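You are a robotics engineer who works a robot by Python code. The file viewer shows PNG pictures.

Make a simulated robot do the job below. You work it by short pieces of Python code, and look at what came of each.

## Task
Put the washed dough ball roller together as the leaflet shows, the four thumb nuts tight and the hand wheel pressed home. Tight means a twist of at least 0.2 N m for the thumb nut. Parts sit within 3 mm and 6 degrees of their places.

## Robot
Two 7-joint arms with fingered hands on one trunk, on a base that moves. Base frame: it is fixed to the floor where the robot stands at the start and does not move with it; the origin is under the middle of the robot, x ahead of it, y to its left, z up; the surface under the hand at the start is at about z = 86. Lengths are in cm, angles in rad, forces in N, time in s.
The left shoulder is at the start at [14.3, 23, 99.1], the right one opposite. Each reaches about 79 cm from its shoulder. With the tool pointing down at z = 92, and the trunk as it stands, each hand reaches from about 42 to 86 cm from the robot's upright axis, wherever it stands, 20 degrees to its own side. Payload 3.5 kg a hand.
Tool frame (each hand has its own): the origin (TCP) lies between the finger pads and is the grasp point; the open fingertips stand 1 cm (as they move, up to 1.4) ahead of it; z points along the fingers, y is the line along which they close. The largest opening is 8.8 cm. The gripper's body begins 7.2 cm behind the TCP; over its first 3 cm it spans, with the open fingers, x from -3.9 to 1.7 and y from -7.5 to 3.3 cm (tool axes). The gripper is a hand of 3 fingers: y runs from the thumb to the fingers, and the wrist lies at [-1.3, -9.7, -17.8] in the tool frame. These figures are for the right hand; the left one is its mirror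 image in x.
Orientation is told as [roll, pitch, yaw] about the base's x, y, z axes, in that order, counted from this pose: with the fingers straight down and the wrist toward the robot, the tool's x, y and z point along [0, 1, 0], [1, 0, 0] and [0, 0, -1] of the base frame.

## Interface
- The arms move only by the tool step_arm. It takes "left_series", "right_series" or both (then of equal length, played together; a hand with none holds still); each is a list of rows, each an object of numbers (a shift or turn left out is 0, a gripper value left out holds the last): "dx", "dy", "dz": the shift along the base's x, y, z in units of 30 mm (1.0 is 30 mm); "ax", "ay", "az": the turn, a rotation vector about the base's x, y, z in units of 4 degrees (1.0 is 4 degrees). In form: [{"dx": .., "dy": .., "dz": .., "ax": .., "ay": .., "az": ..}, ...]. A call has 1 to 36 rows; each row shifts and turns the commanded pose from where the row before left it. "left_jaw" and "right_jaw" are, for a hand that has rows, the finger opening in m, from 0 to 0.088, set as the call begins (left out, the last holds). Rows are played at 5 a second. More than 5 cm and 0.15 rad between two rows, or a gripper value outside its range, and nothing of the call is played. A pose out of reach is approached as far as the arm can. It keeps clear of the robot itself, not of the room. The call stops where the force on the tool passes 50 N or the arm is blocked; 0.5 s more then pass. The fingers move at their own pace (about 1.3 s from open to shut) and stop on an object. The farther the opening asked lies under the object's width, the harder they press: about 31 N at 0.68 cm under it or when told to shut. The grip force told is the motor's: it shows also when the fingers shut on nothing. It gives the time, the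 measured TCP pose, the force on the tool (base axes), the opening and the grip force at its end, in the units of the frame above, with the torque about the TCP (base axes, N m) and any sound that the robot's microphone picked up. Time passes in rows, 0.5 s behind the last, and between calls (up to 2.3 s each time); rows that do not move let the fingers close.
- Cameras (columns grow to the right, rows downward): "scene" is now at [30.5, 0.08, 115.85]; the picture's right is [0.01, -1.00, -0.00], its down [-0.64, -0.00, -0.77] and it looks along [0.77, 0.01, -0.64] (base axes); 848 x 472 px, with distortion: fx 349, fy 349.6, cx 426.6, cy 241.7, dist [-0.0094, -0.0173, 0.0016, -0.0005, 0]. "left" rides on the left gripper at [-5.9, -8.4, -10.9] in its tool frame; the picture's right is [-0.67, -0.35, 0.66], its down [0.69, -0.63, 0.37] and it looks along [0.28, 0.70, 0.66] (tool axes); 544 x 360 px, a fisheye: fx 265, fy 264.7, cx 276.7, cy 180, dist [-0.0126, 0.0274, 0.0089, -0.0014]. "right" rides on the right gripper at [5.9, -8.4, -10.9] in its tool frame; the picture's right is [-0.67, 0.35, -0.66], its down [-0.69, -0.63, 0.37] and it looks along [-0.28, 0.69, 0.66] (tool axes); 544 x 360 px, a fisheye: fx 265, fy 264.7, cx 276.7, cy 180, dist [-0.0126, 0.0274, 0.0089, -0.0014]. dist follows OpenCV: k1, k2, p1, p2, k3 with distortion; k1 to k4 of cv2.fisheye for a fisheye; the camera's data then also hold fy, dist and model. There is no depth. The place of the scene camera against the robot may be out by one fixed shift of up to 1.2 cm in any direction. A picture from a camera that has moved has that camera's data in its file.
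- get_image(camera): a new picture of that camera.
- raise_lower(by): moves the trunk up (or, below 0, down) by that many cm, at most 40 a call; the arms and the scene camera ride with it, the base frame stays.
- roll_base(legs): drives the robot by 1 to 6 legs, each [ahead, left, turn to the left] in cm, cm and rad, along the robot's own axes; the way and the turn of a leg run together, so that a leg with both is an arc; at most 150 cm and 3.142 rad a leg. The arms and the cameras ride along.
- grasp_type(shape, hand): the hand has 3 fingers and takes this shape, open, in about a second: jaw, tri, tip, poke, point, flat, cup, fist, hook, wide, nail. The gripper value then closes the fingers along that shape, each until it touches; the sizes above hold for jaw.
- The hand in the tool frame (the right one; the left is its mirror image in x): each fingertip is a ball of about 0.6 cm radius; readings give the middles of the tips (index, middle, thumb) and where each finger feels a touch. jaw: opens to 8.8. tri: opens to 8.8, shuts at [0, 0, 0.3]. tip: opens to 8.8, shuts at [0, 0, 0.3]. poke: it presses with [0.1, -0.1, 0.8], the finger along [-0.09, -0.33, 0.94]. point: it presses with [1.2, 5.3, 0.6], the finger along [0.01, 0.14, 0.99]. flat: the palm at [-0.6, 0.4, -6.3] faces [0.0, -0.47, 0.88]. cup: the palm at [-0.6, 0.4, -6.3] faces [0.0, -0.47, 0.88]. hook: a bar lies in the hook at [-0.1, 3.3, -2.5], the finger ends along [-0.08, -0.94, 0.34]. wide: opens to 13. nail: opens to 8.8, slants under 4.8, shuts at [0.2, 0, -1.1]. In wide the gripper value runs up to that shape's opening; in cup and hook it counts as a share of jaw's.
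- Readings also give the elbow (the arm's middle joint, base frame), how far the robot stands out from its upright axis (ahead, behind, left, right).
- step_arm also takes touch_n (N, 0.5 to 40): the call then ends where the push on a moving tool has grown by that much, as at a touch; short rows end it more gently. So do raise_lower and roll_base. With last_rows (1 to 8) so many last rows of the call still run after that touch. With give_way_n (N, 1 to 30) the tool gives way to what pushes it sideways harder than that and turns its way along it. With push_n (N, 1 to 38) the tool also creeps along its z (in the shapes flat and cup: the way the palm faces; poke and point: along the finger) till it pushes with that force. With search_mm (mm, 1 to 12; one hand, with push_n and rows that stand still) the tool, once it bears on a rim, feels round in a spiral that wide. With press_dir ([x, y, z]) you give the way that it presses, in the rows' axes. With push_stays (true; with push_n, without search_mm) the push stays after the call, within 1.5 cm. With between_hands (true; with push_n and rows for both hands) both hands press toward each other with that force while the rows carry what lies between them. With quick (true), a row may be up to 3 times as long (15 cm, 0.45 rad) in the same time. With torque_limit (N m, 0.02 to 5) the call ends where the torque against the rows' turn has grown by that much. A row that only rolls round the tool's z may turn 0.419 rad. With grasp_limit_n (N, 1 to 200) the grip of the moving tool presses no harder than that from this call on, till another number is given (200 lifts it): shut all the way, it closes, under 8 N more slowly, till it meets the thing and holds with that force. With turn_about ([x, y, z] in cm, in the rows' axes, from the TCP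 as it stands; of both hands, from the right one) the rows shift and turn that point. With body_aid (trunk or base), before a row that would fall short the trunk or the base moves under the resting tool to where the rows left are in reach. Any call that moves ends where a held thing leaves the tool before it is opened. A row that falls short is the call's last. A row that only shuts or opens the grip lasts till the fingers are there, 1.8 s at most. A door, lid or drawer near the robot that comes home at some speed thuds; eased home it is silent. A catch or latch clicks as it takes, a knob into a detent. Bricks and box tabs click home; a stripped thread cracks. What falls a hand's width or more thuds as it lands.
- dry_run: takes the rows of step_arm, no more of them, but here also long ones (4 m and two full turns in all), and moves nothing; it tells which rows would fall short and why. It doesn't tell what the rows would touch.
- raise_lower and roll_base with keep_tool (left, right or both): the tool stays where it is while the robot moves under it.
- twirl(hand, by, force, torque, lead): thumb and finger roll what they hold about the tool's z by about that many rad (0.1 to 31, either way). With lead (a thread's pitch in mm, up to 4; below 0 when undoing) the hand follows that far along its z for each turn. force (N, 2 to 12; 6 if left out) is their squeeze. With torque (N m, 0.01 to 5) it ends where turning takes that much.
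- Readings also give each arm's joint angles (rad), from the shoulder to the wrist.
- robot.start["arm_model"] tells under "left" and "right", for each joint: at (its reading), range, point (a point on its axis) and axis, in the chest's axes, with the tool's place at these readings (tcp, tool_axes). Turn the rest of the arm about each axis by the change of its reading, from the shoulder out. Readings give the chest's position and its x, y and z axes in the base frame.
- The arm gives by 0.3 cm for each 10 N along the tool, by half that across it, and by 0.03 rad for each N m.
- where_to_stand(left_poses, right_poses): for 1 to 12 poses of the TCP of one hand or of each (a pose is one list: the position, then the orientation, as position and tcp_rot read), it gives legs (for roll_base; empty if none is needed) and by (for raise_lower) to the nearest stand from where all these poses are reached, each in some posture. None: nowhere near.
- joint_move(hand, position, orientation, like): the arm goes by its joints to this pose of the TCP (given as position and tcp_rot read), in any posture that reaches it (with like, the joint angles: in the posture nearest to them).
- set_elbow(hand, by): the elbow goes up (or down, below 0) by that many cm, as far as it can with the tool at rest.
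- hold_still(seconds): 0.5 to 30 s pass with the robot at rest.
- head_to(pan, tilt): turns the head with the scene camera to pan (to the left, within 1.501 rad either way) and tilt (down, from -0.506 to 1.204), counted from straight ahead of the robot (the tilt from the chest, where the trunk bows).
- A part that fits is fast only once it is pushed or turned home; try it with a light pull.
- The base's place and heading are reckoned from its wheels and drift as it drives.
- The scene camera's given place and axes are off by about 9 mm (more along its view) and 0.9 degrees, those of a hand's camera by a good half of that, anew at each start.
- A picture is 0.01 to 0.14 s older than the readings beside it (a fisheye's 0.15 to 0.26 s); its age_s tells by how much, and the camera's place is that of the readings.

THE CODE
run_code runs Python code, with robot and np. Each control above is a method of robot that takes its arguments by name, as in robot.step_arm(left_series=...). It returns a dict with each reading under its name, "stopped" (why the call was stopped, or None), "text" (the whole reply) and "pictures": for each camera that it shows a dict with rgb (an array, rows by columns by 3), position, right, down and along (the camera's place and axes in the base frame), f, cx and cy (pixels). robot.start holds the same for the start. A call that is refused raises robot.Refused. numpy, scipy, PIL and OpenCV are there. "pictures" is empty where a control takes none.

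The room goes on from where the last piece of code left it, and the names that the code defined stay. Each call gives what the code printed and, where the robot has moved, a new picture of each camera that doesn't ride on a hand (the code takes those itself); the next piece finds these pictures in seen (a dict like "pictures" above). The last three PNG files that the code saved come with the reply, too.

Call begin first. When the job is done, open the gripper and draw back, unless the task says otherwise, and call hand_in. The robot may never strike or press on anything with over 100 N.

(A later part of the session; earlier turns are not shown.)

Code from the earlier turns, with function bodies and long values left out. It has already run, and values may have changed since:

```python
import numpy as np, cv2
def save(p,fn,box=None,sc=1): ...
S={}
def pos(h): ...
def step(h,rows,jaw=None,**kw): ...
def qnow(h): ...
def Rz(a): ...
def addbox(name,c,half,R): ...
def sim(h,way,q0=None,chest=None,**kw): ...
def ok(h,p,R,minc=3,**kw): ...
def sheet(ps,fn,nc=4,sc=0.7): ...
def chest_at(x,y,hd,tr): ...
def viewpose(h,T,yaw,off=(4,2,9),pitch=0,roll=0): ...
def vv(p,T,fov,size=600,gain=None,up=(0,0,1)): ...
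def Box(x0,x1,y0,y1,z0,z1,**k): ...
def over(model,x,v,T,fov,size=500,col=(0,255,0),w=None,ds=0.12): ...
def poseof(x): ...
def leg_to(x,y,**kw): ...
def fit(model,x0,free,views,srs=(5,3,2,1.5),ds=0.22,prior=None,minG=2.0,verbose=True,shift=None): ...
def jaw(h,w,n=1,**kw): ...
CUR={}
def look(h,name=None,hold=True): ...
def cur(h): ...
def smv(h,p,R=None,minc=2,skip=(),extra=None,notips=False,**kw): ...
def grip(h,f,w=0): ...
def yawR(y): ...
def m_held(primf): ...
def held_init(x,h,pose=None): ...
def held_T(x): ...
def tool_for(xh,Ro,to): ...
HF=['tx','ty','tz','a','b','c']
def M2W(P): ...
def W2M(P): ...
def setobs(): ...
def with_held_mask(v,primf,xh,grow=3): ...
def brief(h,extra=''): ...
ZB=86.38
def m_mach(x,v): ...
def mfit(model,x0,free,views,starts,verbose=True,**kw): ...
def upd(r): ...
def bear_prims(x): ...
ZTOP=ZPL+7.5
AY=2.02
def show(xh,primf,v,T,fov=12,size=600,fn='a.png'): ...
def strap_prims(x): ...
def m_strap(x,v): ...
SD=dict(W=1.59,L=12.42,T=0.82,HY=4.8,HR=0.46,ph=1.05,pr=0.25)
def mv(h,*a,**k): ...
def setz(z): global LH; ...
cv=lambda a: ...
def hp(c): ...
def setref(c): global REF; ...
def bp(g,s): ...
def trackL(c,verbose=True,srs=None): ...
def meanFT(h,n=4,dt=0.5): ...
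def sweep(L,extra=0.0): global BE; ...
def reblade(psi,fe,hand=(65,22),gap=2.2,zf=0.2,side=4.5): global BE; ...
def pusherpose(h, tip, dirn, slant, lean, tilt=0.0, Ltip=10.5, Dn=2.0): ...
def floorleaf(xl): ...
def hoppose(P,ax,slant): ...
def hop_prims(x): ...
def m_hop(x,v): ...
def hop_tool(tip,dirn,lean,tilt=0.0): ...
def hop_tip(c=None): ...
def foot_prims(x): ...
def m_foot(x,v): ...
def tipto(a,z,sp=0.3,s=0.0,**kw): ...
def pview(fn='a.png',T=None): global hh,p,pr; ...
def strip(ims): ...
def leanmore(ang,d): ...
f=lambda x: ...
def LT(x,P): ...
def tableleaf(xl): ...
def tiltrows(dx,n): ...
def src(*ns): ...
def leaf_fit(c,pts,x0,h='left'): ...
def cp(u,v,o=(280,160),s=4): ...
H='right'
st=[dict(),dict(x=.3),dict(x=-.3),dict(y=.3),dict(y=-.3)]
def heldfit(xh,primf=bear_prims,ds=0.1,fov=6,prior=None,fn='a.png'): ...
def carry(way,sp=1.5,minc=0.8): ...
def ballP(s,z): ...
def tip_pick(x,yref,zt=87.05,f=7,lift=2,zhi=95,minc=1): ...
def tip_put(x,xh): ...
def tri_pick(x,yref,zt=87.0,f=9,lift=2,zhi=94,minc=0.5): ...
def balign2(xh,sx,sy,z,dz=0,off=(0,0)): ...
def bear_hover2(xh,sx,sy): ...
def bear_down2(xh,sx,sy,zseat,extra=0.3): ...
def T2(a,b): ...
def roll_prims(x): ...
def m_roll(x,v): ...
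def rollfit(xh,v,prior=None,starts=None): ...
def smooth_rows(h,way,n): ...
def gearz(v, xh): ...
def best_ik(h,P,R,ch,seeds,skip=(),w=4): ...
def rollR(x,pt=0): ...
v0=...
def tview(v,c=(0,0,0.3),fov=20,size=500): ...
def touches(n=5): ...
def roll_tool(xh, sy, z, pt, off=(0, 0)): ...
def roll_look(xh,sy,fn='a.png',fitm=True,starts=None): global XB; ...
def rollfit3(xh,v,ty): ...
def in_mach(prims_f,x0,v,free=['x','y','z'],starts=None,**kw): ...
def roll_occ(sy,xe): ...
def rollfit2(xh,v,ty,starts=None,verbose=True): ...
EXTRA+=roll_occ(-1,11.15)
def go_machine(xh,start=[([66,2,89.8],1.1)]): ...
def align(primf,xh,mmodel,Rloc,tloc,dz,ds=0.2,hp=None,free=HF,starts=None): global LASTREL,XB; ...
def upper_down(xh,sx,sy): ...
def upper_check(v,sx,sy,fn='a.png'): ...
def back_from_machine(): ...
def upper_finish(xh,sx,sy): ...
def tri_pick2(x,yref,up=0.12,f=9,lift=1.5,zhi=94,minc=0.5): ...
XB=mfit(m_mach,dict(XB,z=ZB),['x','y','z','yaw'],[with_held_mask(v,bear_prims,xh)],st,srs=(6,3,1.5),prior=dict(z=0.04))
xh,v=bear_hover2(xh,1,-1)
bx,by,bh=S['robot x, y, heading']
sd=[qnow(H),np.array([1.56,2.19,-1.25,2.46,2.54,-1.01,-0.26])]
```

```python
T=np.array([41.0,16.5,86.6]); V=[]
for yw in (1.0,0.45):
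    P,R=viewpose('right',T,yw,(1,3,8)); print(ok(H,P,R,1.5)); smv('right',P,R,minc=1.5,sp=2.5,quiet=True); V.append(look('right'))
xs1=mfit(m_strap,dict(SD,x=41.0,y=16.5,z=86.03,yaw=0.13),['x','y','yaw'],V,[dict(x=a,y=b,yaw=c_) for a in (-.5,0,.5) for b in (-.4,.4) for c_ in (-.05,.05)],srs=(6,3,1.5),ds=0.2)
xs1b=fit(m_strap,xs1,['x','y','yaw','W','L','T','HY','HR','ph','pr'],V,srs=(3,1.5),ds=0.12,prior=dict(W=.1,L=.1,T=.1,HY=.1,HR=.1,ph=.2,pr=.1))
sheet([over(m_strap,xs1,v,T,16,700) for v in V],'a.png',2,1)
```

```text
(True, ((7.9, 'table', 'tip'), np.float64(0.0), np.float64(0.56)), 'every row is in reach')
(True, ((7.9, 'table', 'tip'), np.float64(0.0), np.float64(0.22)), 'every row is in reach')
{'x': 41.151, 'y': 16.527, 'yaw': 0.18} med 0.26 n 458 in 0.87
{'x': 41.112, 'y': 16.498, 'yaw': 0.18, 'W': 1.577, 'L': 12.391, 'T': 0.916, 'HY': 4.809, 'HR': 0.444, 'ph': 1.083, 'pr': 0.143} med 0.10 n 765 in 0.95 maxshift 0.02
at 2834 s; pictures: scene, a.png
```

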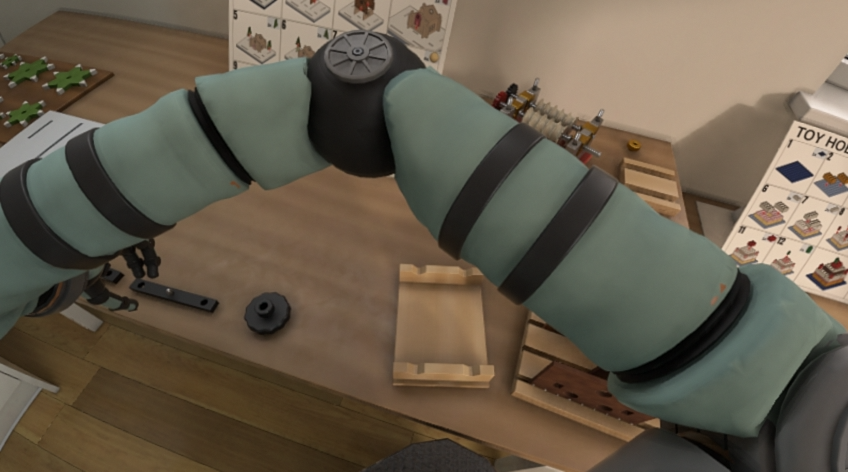

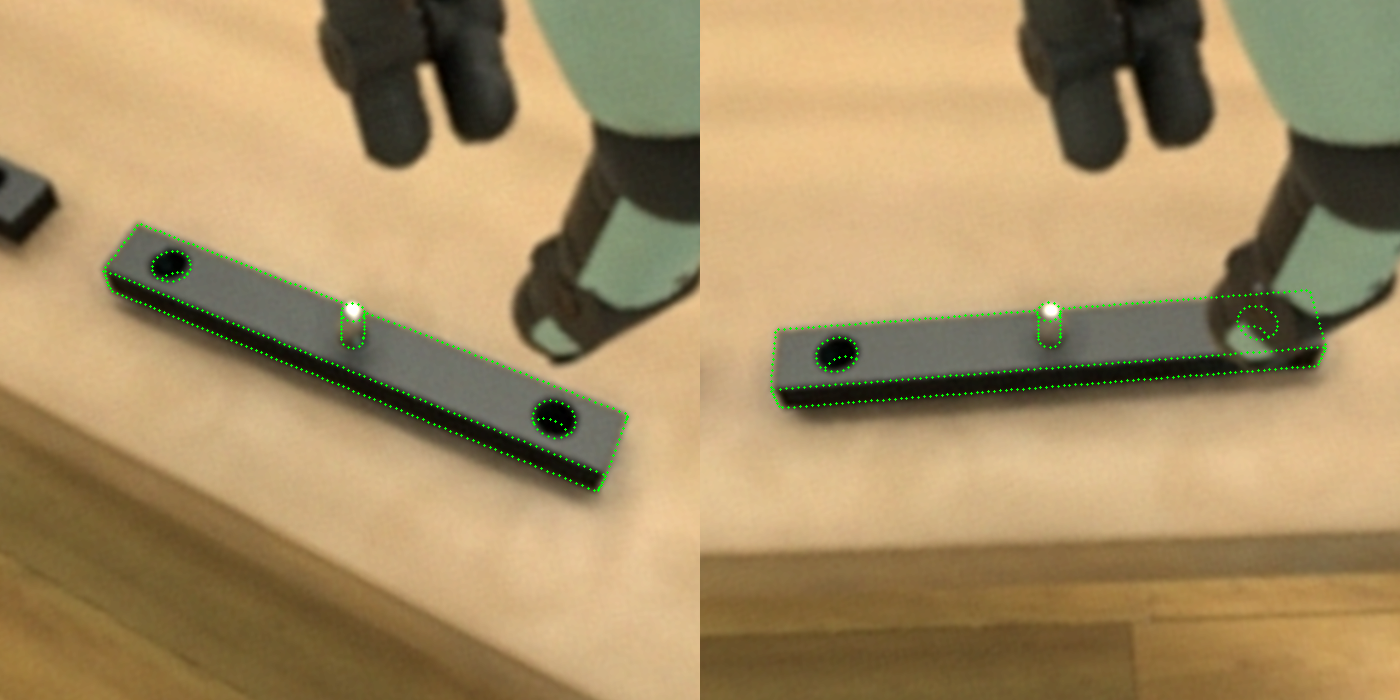

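```python
def strapfit(xh,fn='a.png',v=None):
    v=v or look(H); xh=mfit(m_held(strap_prims),xh,HF,[v],[dict(),dict(ty=-.12),dict(ty=-.12,c=.04),dict(ty=-.12,c=-.04),dict(b=.04),dict(b=-.04)],srs=(5,2.5,1.5),ds=0.15,prior=dict(tz=0.2,a=.15))
    print(S[H+'_mean force'],S[H+'_gripper_force'],S[H+'_gripper_width'],S[H+'_fingertips'],S.get(H+'_touch'))
    if fn: save(over(m_held(strap_prims),xh,v,v['tcp']-[0,0,0.7],15,700),fn)
    return xh,v
def strap_pick(x,f=9,lift=0.7,zhi=92):
    x=dict(x); R=yawR(x['yaw'])
    if S[H+'_shape']!='tri': upd(robot.grasp_type(shape='tri',hand=H))
    jaw(H,2.7,n=4)
    smv(H,[x['x'],x['y'],zhi],R,quiet=True,sp=2,minc=0.5); smv(H,[x['x'],x['y'],89.8],R,quiet=True,minc=0.5)
    v=look(H); x=mfit(m_strap,x,['x','y','yaw'],[v],st,srs=(5,2.5,1.5),ds=0.15)
    R=yawR(x['yaw']); P=np.array([x['x'],x['y'],87.3])+R@[0,0.08,0]
    mv(H,P+[0,0,1.2],R,quiet=True); r=mv(H,P,R,sp=0.3,touch_n=3,quiet=True); assert not r['stopped']
    r=mv(H,P-[0,0,0.8],R,sp=0.06,touch_n=2.0); CUR.pop(H,None)
    xh=held_init(x,H); grip(H,f); print(S.get(H+'_touch'),S[H+'_mean force'])
    mv(H,d=[0,0,lift],sp=0.15,quiet=True)
    return strapfit(xh)
xh,v=strap_pick(xs1)
```

```text
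{'x': 41.052, 'y': 16.463, 'yaw': 0.178} med 0.21 n 204 in 0.73
 r p [41.29, 16.49, 87.0] r [-0.001, 0.002, 0.181] F [0.6, -0.1, 1.9] T [0.0, 0.02, -0.02] w 2.66 g 0.1 STOP: stopped in row 4 (right hand): the force on the tool changed by as much as was asked
 r p [41.3, 16.47, 87.02] r [-0.001, 0.001, 0.181] F [-0.4, 0.1, 2.2] T [0.03, -0.02, -0.01] w 0.9 g 8.8 
   tips [[0.8, 0.94, 0.38], [-0.62, 1.07, 0.41], [0.02, -1.3, 0.29]]
[[0.72, 0.77, 0.62], [-0.67, 0.69, 0.28], [0.02, -0.96, 0.34]] [0.05, -0.11, 2.76]
{'tx': -0.02, 'ty': -0.191, 'tz': 0.918, 'a': 0.046, 'b': 0.001, 'c': -0.01} med 0.16 n 149 in 0.84
[-0.12, -0.08, -0.16] 8.6 1.01 [[0.74, 1.07, 0.38], [-0.76, 1.1, 0.27], [0.08, -1.31, 0.3]] [[0.73, 0.68, 0.43], [-0.71, 0.64, 0.33], [0.11, -0.85, 0.28]]
at 2844 s; pictures: scene, a.png
```

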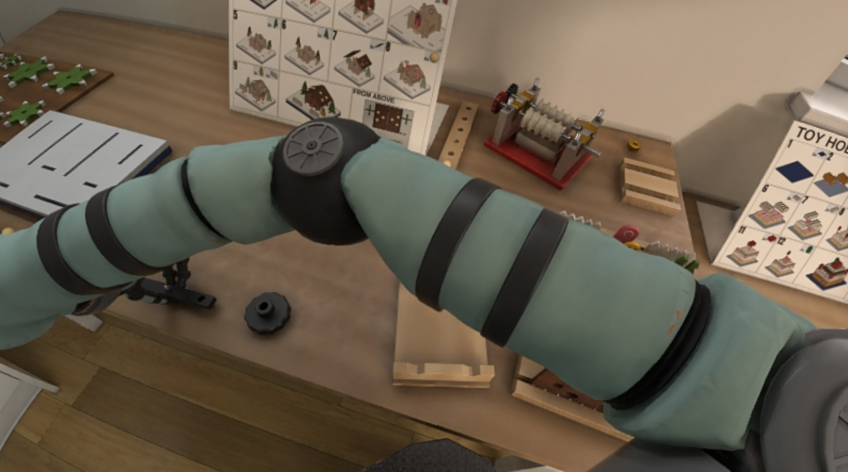

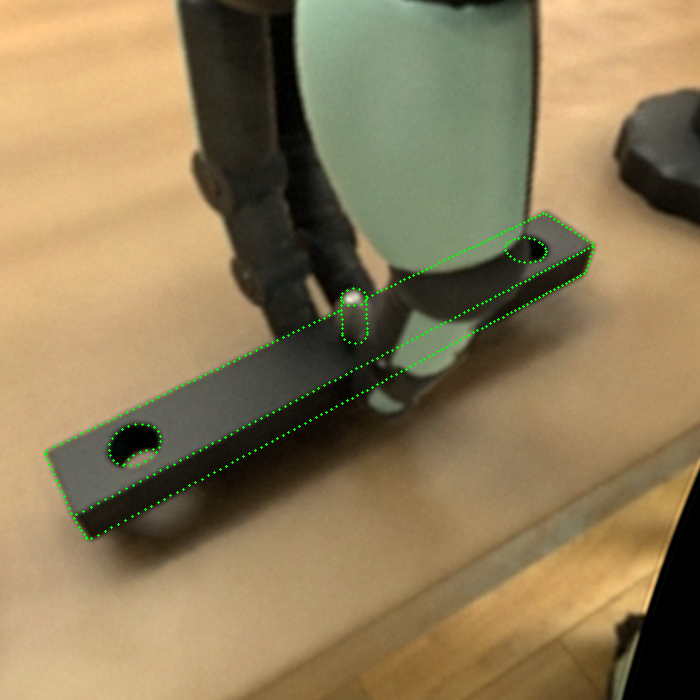

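```python
carry([([52,16,87.9],0.4),([60,8,88.0],1.0)],sp=1.2,minc=0.5)
xh,v=strapfit(xh,None)
rows=[]
for j in range(3): rows+=[dict(dx=-0.25,dy=0.35)]*3+[dict(dx=0.25,dy=-0.35)]*3+[dict(dz=0.15)]*2+[dict(dz=-0.15)]*2
for k in range(2):
    r=step(H,rows); CUR.pop(H,None); xh,v=strapfit(xh)
    if r['stopped']: break
```

```text
{'tx': -0.026, 'ty': -0.209, 'tz': 0.918, 'a': 0.026, 'b': 0.019, 'c': -0.039} med 0.24 n 157 in 0.84
[0.3, 0.16, -0.36] 8.8 0.95 [[0.75, 1.02, 0.4], [-0.76, 1.1, 0.27], [-0.02, -1.31, 0.28]] [[0.73, 0.69, 0.42], [-0.76, 0.64, 0.24], [-0.03, -0.99, 0.29]]
{'tx': -0.033, 'ty': -0.174, 'tz': 0.951, 'a': 0.039, 'b': 0.046, 'c': -0.051} med 0.21 n 166 in 0.84
[-0.13, -0.05, -0.24] 9.3 0.92 [[0.61, 1.06, 0.38], [-0.81, 1.15, 0.36], [-0.02, -1.31, 0.28]] [[0.71, 0.69, 0.35], [-0.82, 0.8, 0.39], [0.09, -0.89, 0.23]]
{'tx': -0.033, 'ty': -0.146, 'tz': 0.941, 'a': 0.034, 'b': 0.044, 'c': -0.062} med 0.18 n 156 in 0.87
[-0.25, -0.26, -0.06] 9.1 0.99 [[0.76, 1.1, 0.3], [-0.73, 1.19, 0.33], [-0.02, -1.31, 0.28]] [[0.85, 0.71, 0.36], [-0.8, 0.76, 0.29], [-0.05, -0.82, 0.39]]
at 2863 s; pictures: scene, a.png
```

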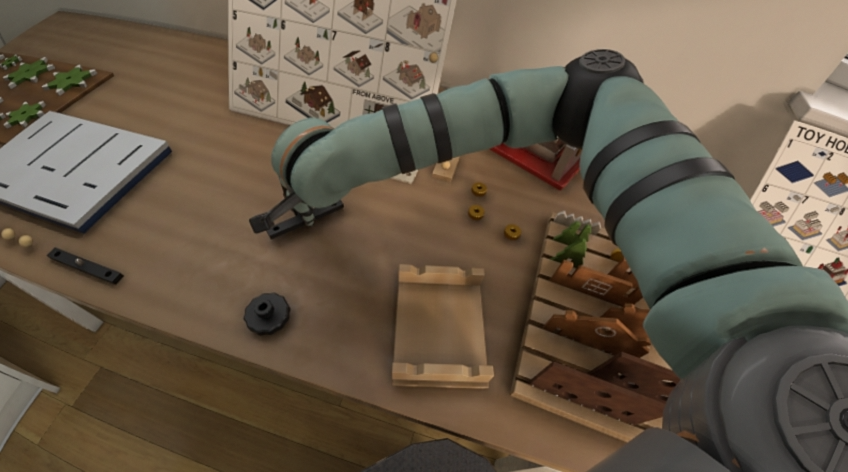

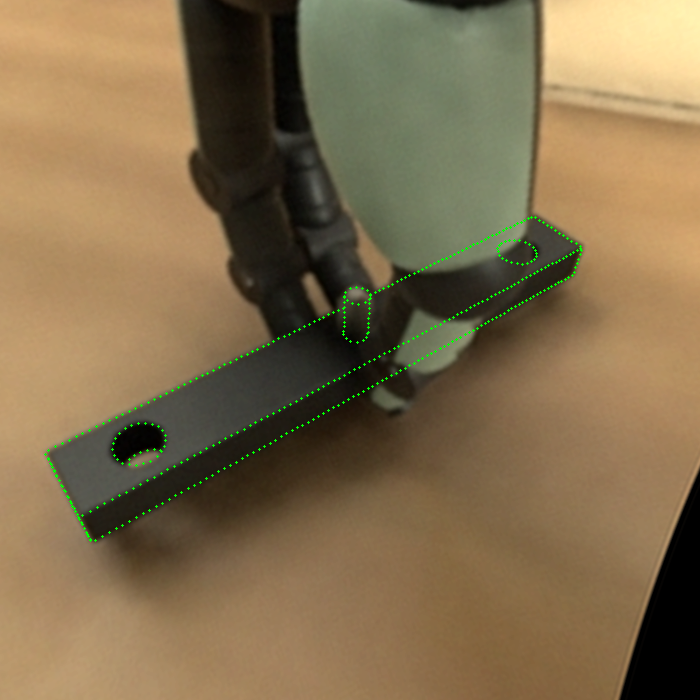

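```python
SP=dict(tx=0.06,ty=0.06,tz=0.05,a=0.03,b=0.03,c=0.04)
def salign(xh,sx,z,dz=0,off=(0,0)):
    out=align(strap_prims,xh,m_mach,Rz(np.pi),[sx*6.78+off[0],off[1],z],dz,ds=0.15,hp=SP,starts=[dict(),dict(c=.02),dict(c=-.02),dict(b=.02),dict(b=-.02)])
    xh,v=out[:2]; Rh,th=held_T(xh); c=v['tcp']+v['Rt']@th; ay=v['Rt']@Rh[:,1]
    print('   holes',W2M(c+ay*4.8).round(2),W2M(c-ay*4.8).round(2)); return out
def strap_hover(xh,sx):
    P,R=tool_for(xh,poseof(XB)[0]@Rz(np.pi),M2W([sx*6.78,0,13.0]))
    smv(H,P,R,quiet=True,minc=1,sp=1.5)
    xh,v,P,R=salign(xh,sx,11.6); xh,v,P,R=salign(xh,sx,11.05); xh,v,P,R=salign(xh,sx,11.05,None)
    show(xh,strap_prims,v,M2W([sx*6.78,0,10.5]),16,900); return xh,v
carry([([70,-6,94],1.2),([82,-15,100.5],1.27)],sp=1.5)
xh,v=strap_hover(xh,-1)
```

```text
held [-0.012, -0.338, 1.032, 0.05, 0.057, -0.027] in 0.79 n 175 | base [95.82, -21.829, 86.378, -1.871] in 0.66 n 417 F [-0.57, -0.1, -0.38]
  in machine frame [-6.47 -0.07 12.83] [-0.01 -0.01 -0.03]
   holes [-6.64 -4.87 12.9 ] [-6.31  4.72 12.76]
held [-0.002, -0.348, 1.043, 0.057, 0.07, -0.02] in 0.84 n 179 | base [95.896, -21.845, 86.379, -1.872] in 0.81 n 313 F [-0.08, -0.32, -0.39]
  in machine frame [-6.81  0.08 11.66] [-0.01 -0.01 -0.01]
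   holes [-6.87 -4.72 11.73] [-6.74  4.87 11.59]
held [0.031, -0.344, 1.063, 0.069, 0.108, -0.024] in 0.90 n 181 | base [95.785, -21.906, 86.367, -1.871] in 0.86 n 325 F [0.13, -0.21, 1.13]
  in machine frame [-6.84  0.01 11.08] [-0.04 -0.01  0.01]
   holes [-6.8  -4.79 11.28] [-6.88  4.8  10.89]
at 2876 s; pictures: scene, a.png
```

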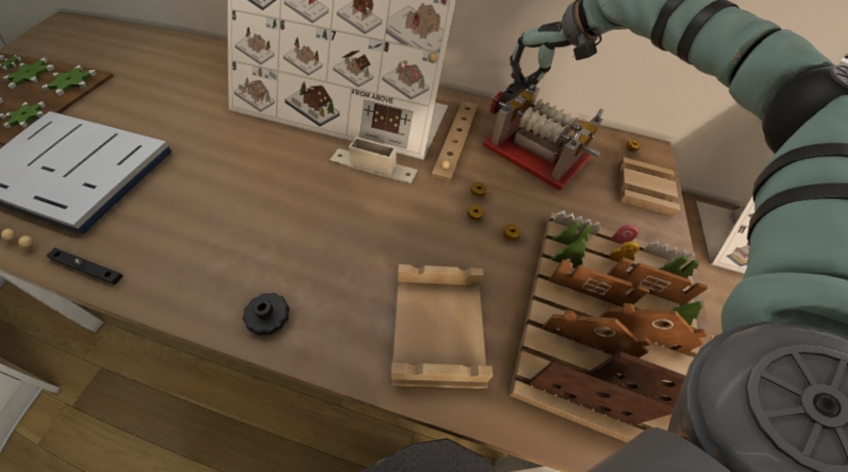

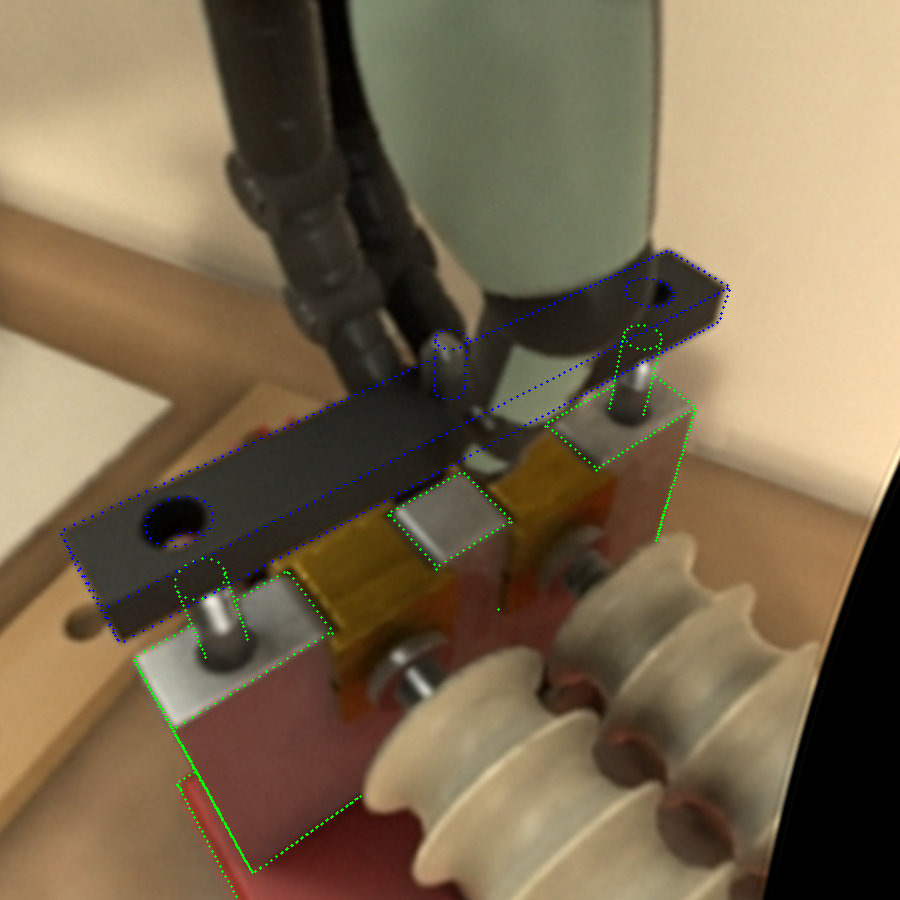

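```python
print(S['right_fingertips'],S.get('right_touch'),S['right_gripper_width'],S['right_ft_torque'])
tt=touches(3); print(tt,S['right_mean force'],S['right_fingertips'])
c=look('scene'); v=look(H)
sheet([vv(c,M2W([-6.78,0,10.5]),16,600),vv(v,M2W([-6.78,-4.8,10.5]),5,600),vv(v,M2W([-6.78,4.8,10.5]),5,600)],'a.png',3,1)
```

```text
[[0.7, 1.02, 0.35], [-0.62, 1.01, 0.26], [0.13, -1.31, 0.3]] [[0.75, 0.69, 0.26], [-0.66, 0.71, 0.33], [0.04, -0.82, 0.28]] 1.0 [-0.03, 0.05, 0.0]
[[ 0.7   0.68  0.3 ]
 [-0.7   0.7   0.42]
 [ 0.11 -0.88  0.27]] [0.1, -0.58, 1.06] [[0.7, 1.02, 0.35], [-0.62, 1.01, 0.26], [0.13, -1.31, 0.3]]
at 2878 s; pictures: scene, a.png
```

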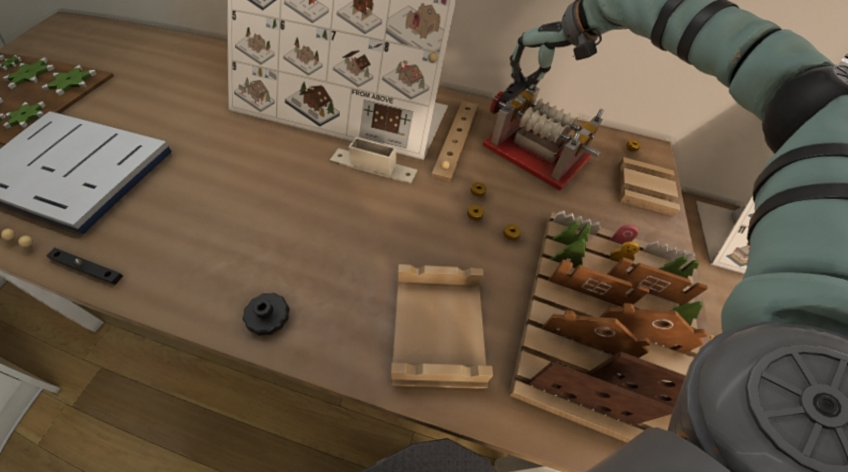

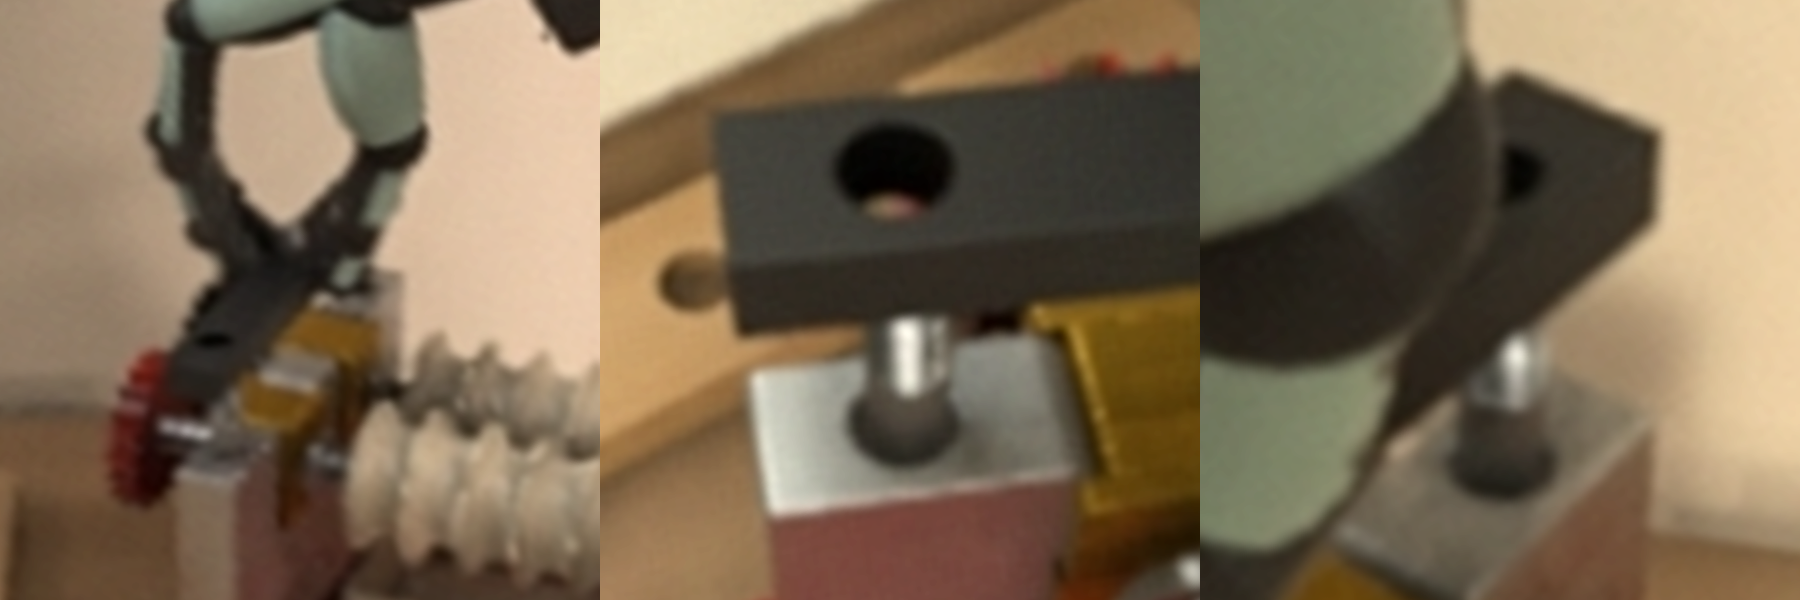

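```python
mv(H,d=[0,0,0.6],sp=0.2,quiet=True)
def salign2(xh,sx,z,dz=0,off=(0,0),zfix=None):
    # as salign, with the strap's sideways place in the hand taken from the finger contacts
    global XB
    tt=touches(3); v=look(H); ty=(tt[:2,1].mean()+tt[2,1])/2
    free=mfit(m_held(strap_prims),xh,HF,[v],[dict(),dict(c=.02),dict(c=-.02),dict(b=.02),dict(b=-.02),dict(ty=.15,tz=.15),dict(ty=.15)],srs=(5,2.5,1.5),ds=0.12,prior=dict(tx=.2,ty=.2,tz=.2,a=.05,b=.05,c=.05),verbose=False)
    print('touch ty %.2f'%ty,'tz contact',tt[:,2].round(2),'| fit',[round(free[k],3) for k in HF],'in %.2f'%free['_in'],free['_sd'])
    return free,v
for i in range(2): y,v=salign2(xh,-1,11.5)
print((v['position']-v['tcp'])@v['Rt'], (v0['position']-v0['tcp'])@v0['Rt'])
sheet([over(m_held(strap_prims),y,v,v['tcp']-[0,0,0.7],15,700),over(m_held(strap_prims),y,v,v['tcp']-[0,0,0.7],5,700)],'a.png',2,1)
```

```text
touch ty -0.10 tz contact [0.42 0.38 0.32] | fit [0.008, -0.282, 1.146, 0.074, 0.095, -0.048] in 0.78 {'tx': 0.012, 'ty': 0.042, 'tz': 0.052, 'a': 0.015, 'b': 0.009, 'c': 0.007}
touch ty -0.10 tz contact [0.44 0.43 0.25] | fit [0.011, -0.248, 1.189, 0.072, 0.092, -0.046] in 0.76 {'tx': 0.012, 'ty': 0.043, 'tz': 0.055, 'a': 0.015, 'b': 0.009, 'c': 0.007}
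[  5.28  -8.02 -10.27] [  5.28  -8.02 -10.27]
at 2883 s; pictures: scene, a.png
```

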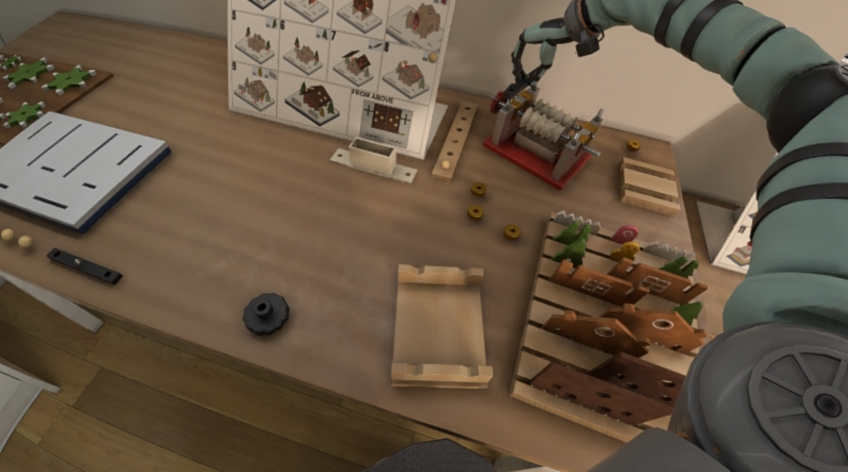

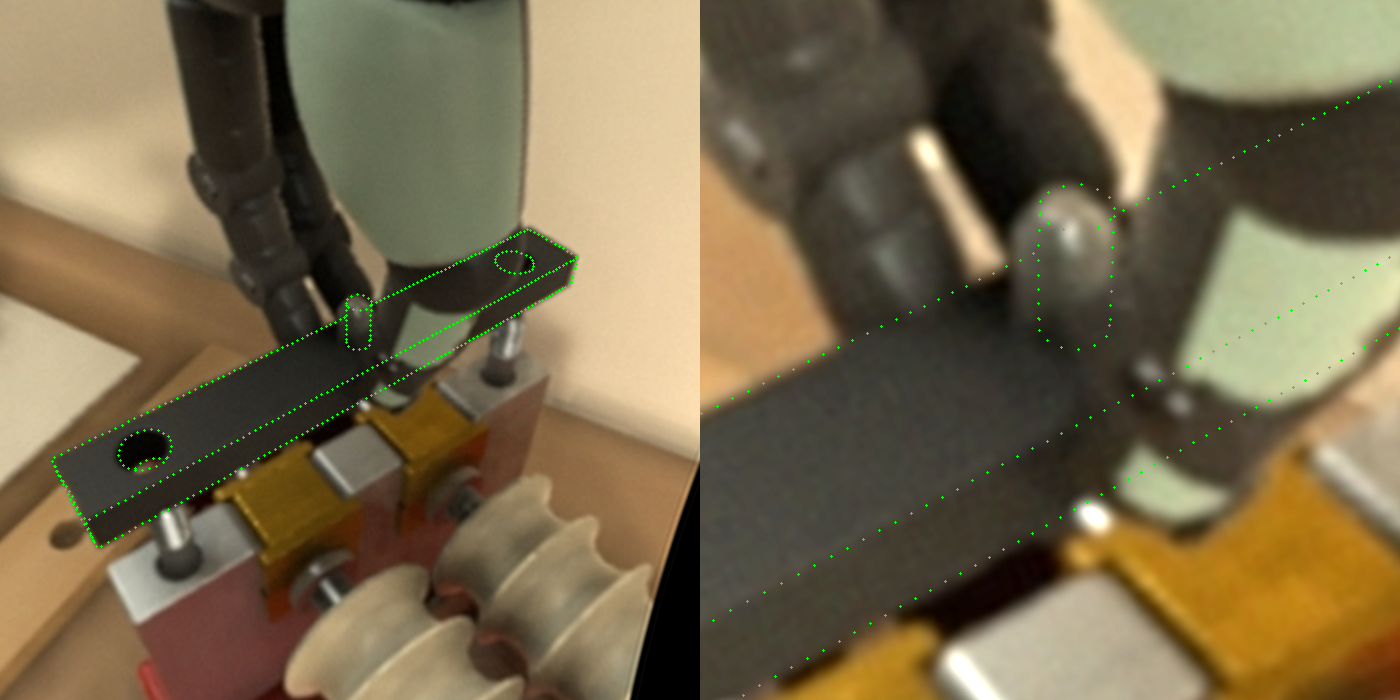

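```python
xh=dict(y,ty=-0.21,tz=1.23,tx=-0.01)
XB=fit(m_mach,dict(XB,z=ZB),['x','y','z','yaw'],[with_held_mask(v,strap_prims,y)],srs=(4,2,1.5),prior=dict(z=0.03,yaw=0.002))
P,R=tool_for(xh,poseof(XB)[0]@Rz(np.pi),M2W([-6.78,0,11.15])); print(P-cur(H)[0])
mv(H,P,R,sp=0.15,asp=0.02)
r=mv(H,d=[0,0,-1.0],sp=0.06,touch_n=1.5); print(meanFT(H,2)[0]@poseof(XB)[0],S.get('right_touch'))
xh,v,P,R=salign(xh,-1,9.0,None); show(xh,strap_prims,v,M2W([-6.78,0,10.5]),16,900)
```

```text
{'x': 95.841, 'y': -21.999, 'z': 86.365, 'yaw': -1.871} med 0.36 n 373 in 0.78 
[-0.17 -0.17 -0.25]
 r p [97.68, -15.45, 98.73] r [-0.086, -0.072, 1.232] F [0.1, 0.0, -0.5] T [0.0, 0.02, 0.0] w 1.15 g 9.0 
 r p [97.98, -15.37, 98.41] r [-0.086, -0.07, 1.232] F [1.0, -0.1, -0.2] T [-0.01, -0.02, -0.02] w 1.14 g 9.4 STOP: stopped in row 9 (right hand): the force on the tool changed by as much as was asked
[-0.35  1.37 -0.43] [[0.79, 0.73, 0.34], [-0.77, 0.82, 0.43], [0.05, -0.94, 0.32]]
held [0.025, -0.232, 1.232, 0.065, 0.113, -0.053] in 0.82 n 187 | base [95.868, -21.956, 86.366, -1.871] in 0.73 n 381 F [1.84, -0.86, -0.54]
  in machine frame [-6.73 -0.02 10.76] [-0.03  0.    0.01]
   holes [-6.68 -4.82 10.89] [-6.78  4.78 10.64]
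at 2888 s; pictures: scene, a.png
```

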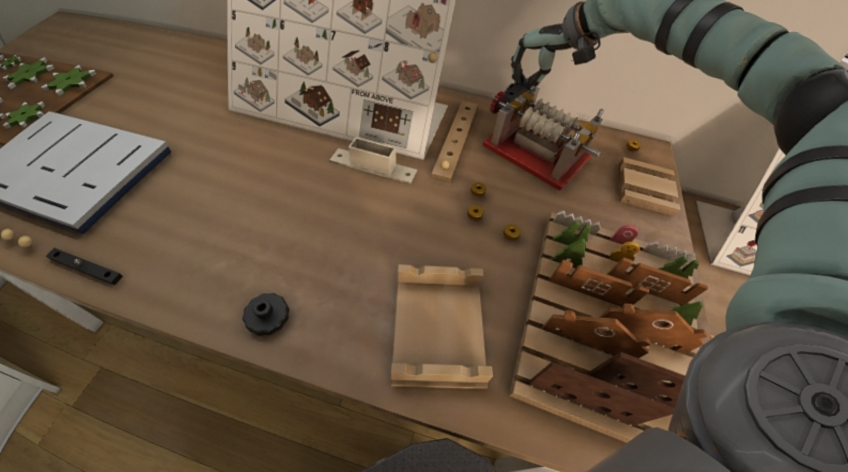

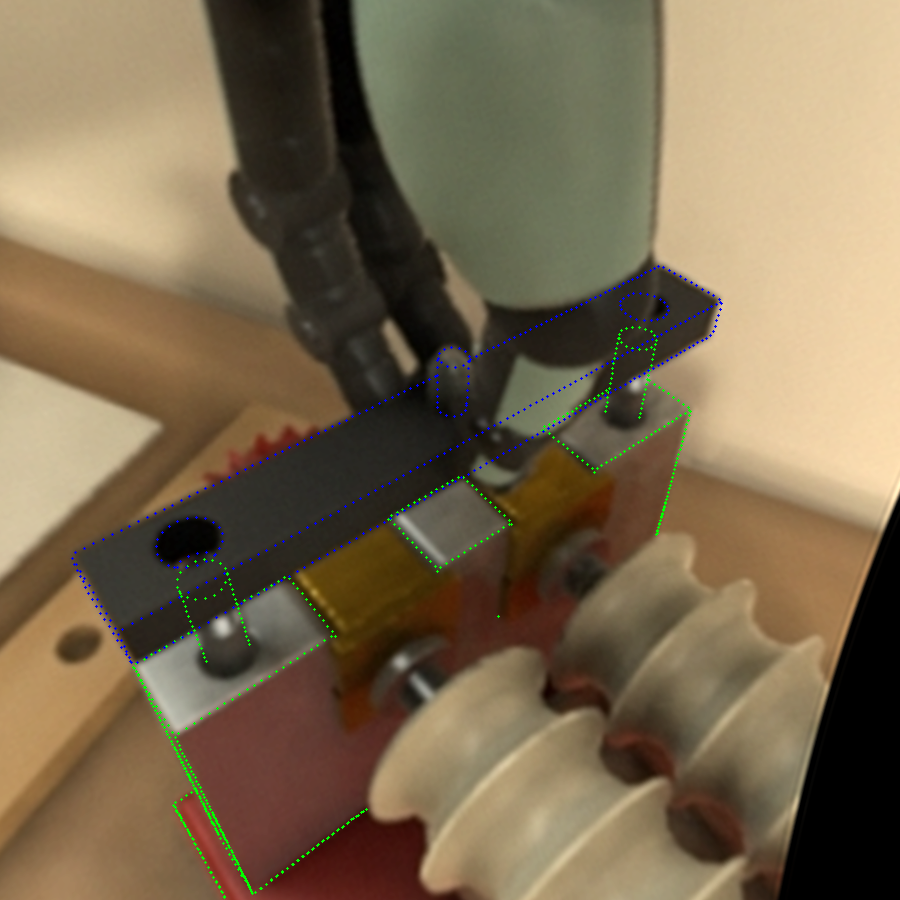

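```python
Rm=poseof(XB)[0]
def comply_down(total,stepz=0.25,fmax=2.5,k=0.03,h=None):
    # go down in short steps, yielding sideways to the mean force
    h=h or H; done=0
    while done<total-1e-6:
        F=np.array(S[h+'_mean force']); lat=np.clip(np.where(np.abs(F[:2])>0.5,F[:2],0)*k,-0.07,0.07); dz=min(stepz,total-done)
        rows=[dict(dx=float(lat[0]/3/3),dy=float(lat[1]/3/3),dz=-dz/3/3)]*3+[{}]*3
        r=step(h,rows,touch_n=fmax+1.5); CUR.pop(h,None); done+=dz; F=np.array(S[h+'_mean force']) if not r['stopped'] else meanFT(h,1)[0]
        print(W2M(pos(h)).round(2),(F@Rm).round(1),'STOP' if r['stopped'] else '')
        if F[2]>fmax or r['stopped']: return False
    return True
comply_down(1.6)
xh,v,P,R=salign(xh,-1,9.0,None); show(xh,strap_prims,v,M2W([-6.78,0,10]),16,900)
```

```text
[-6.89 -0.11 11.71] [ 0.2  0.9 -0.4] 
[-6.89 -0.08 11.49] [-0.2  0.4 -0.2] 
[-6.89 -0.09 11.34] [-0.1  0.1 -0.4] 
[-6.94  0.03 11.09] [ 0.2 -0.  -0.5] 
[-6.98  0.06 10.81] [-0.2 -0.3 -0.2] 
[-6.98 -0.17 10.6 ] [-0.3  0.3 -0.2] 
[-6.93  0.   10.38] [-0.1  0.3 -0.2] 
held [0.012, -0.214, 1.243, 0.081, 0.13, -0.035] in 0.67 n 166 | base [95.888, -21.852, 86.398, -1.872] in 0.76 n 316 F [0.39, -0.33, -0.47]
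  in machine frame [-6.75  0.02  9.23] [-0.04 -0.01 -0.01]
   holes [-6.79 -4.77  9.44] [-6.71  4.82  9.02]
at 2899 s; pictures: scene, a.png
```

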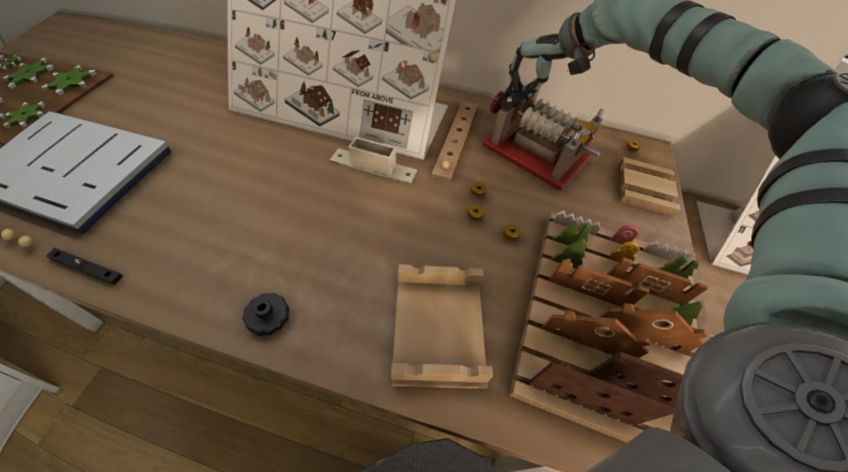

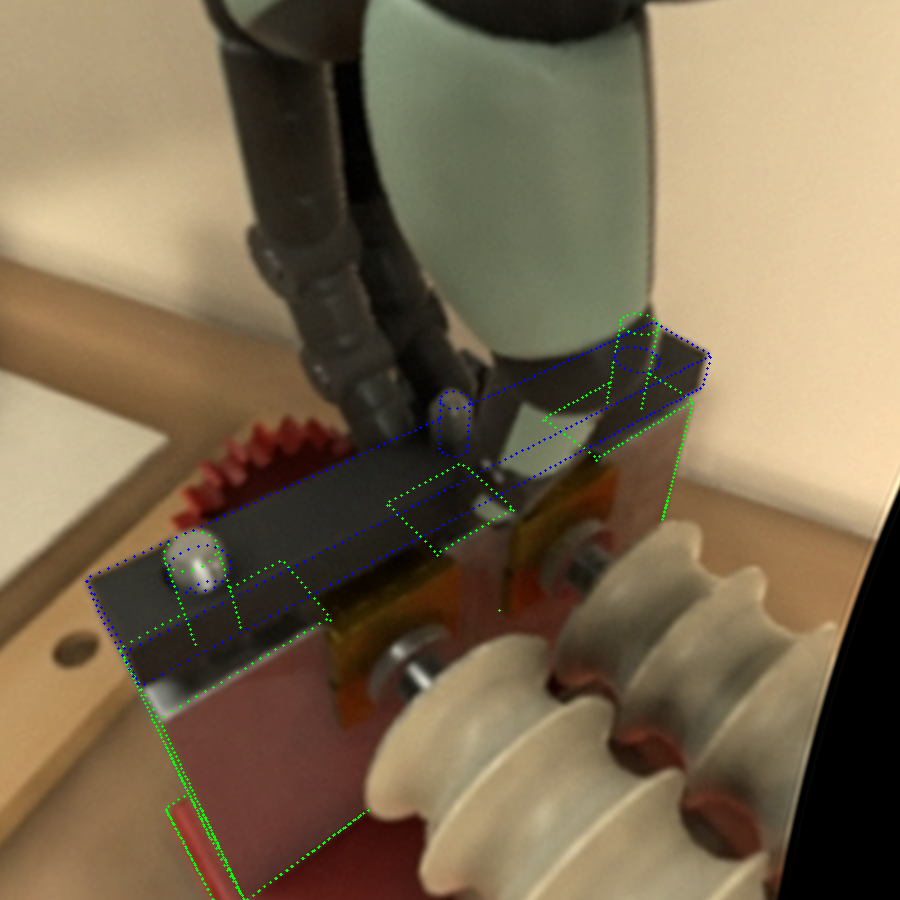

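```python
comply_down(0.9,stepz=0.18,fmax=1.5)
jaw(H,2.6,n=4); print(S.get('right_touch')); CUR.pop(H,None)
mv(H,d=[0,0,2.5],sp=0.3,touch_n=2.5); mv(H,d=[0,0,3],sp=1,quiet=True)
def strap_check(sx,fn='a.png'):
    global XB
    v=look(H); c=M2W([sx*6.78,0,ZTOP]); x=dict(SD,x=c[0],y=c[1],z=c[2],yaw=XB['yaw'],rx=0.,ry=0.)
    x=mfit(m_strap,x,['x','y','z','rx'],[v],[dict(),dict(z=.3),dict(z=.6)],srs=(4,2,1.5),ds=0.12,prior=dict(x=.04,y=.04),verbose=False)
    print('strap at',W2M([x['x'],x['y'],x['z']]).round(2),'tilt %.3f in %.2f'%(x['rx'],x['_in']))
    save(vv(v,M2W([sx*6.78,0,9]),16,800),fn)
strap_check(-1)
```

```text
[-6.83 -0.07 10.38] [ 0.1  0.2 -0.7] 
[-6.79  0.04 10.14] [-0.   0.1 -0.4] 
[-6.8   0.07 10.05] [-0.4 -0.4  0.3] 
[-6.7  -0.12  9.91] [0.3 0.6 2.3] STOP
None
 r p [97.82, -15.36, 98.84] r [-0.086, -0.072, 1.232] F [1.0, -0.5, -0.2] T [0.03, 0.03, 0.04] w 2.72 g 0.1 
strap at [-6.76 -0.05  8.66] tilt -0.005 in 0.75
at 2911 s; pictures: scene, a.png
```

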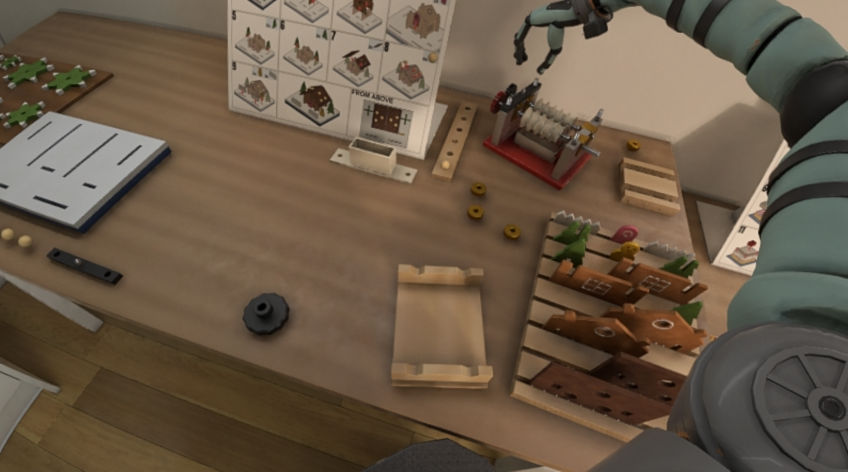

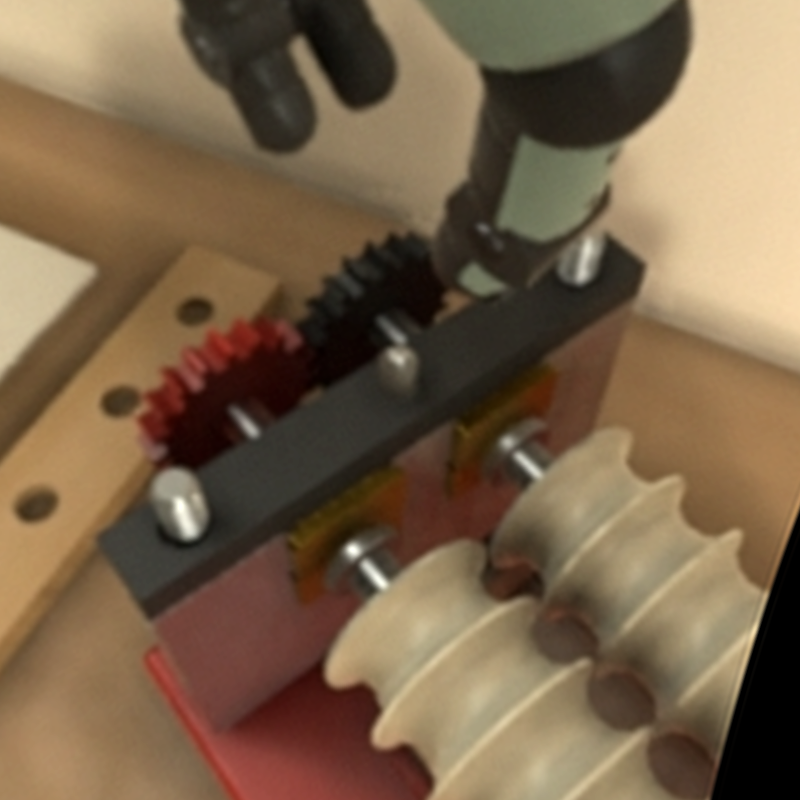

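```python
EXTRA+=[Box(-7.58,-5.98,-6.2,6.2,8.6,9.42)]
addbox('strapL',M2W([-6.78,0,9.8]),[0.8,6.2,1.2],poseof(XB)[0])
back_from_machine(); smv(H,[64,4,100],yawR(0.8),sp=2.5,quiet=True)
print(pos('left'))
leg_to(5,-20); CUR.clear(); print(S['robot x, y, heading'])
T=np.array([39,31.5,86.6]); V=[]
for yw in (0.9,0.45):
    P,R=viewpose('right',T,yw,(1,3,8)); print(ok(H,P,R,1.5)); smv('right',P,R,minc=1.5,sp=2.5,quiet=True); V.append(look('right'))
xs2=mfit(m_strap,dict(SD,x=39,y=31.5,z=86.03,yaw=0.08),['x','y','yaw'],V,[dict(x=a,y=b,yaw=c_) for a in (-.5,0,.5) for b in (-.4,.4) for c_ in (-.05,.05)],srs=(6,3,1.5),ds=0.2)
sheet([over(m_strap,xs2,v,T,20,600) for v in V],'a.png',2,1)
print(sim(H,[(np.array([xs2['x'],xs2['y'],92]),yawR(xs2['yaw'])),(np.array([xs2['x'],xs2['y'],87.]),yawR(xs2['yaw'])),(np.array([46,25,87.8]),yawR(0.2)),(np.array([55,16,87.8]),yawR(0.7)),(np.array([60,8,87.8]),yawR(1.0))],w=2.7,skip=('table',))[0])
```

```text
[  3.44  18.21 101.83]
[4.54, -19.95, 0.871]
(True, ((7.2, 'white', 'tip'), np.float64(0.0), np.float64(0.62)), 'every row is in reach')
(True, ((7.5, 'white', 'tip'), np.float64(0.0), np.float64(0.64)), 'every row is in reach')
{'x': 38.982, 'y': 31.439, 'yaw': 0.105} med 0.21 n 452 in 0.87
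[((5.7, 'white', 'tip'), np.float64(0.0), np.float64(0.36)), ((2.8, 'apron', 'tip'), np.float64(0.0), np.float64(0.28)), ((3.0, 'apron', 'tip'), np.float64(0.0), np.float64(0.46)), ((3.6, 'apron', 'tip'), np.float64(0.0), np.float64(0.61)), ((3.6, 'apron', 'tip'), np.float64(0.0), np.float64(0.69))]
at 2923 s; pictures: scene, a.png
```

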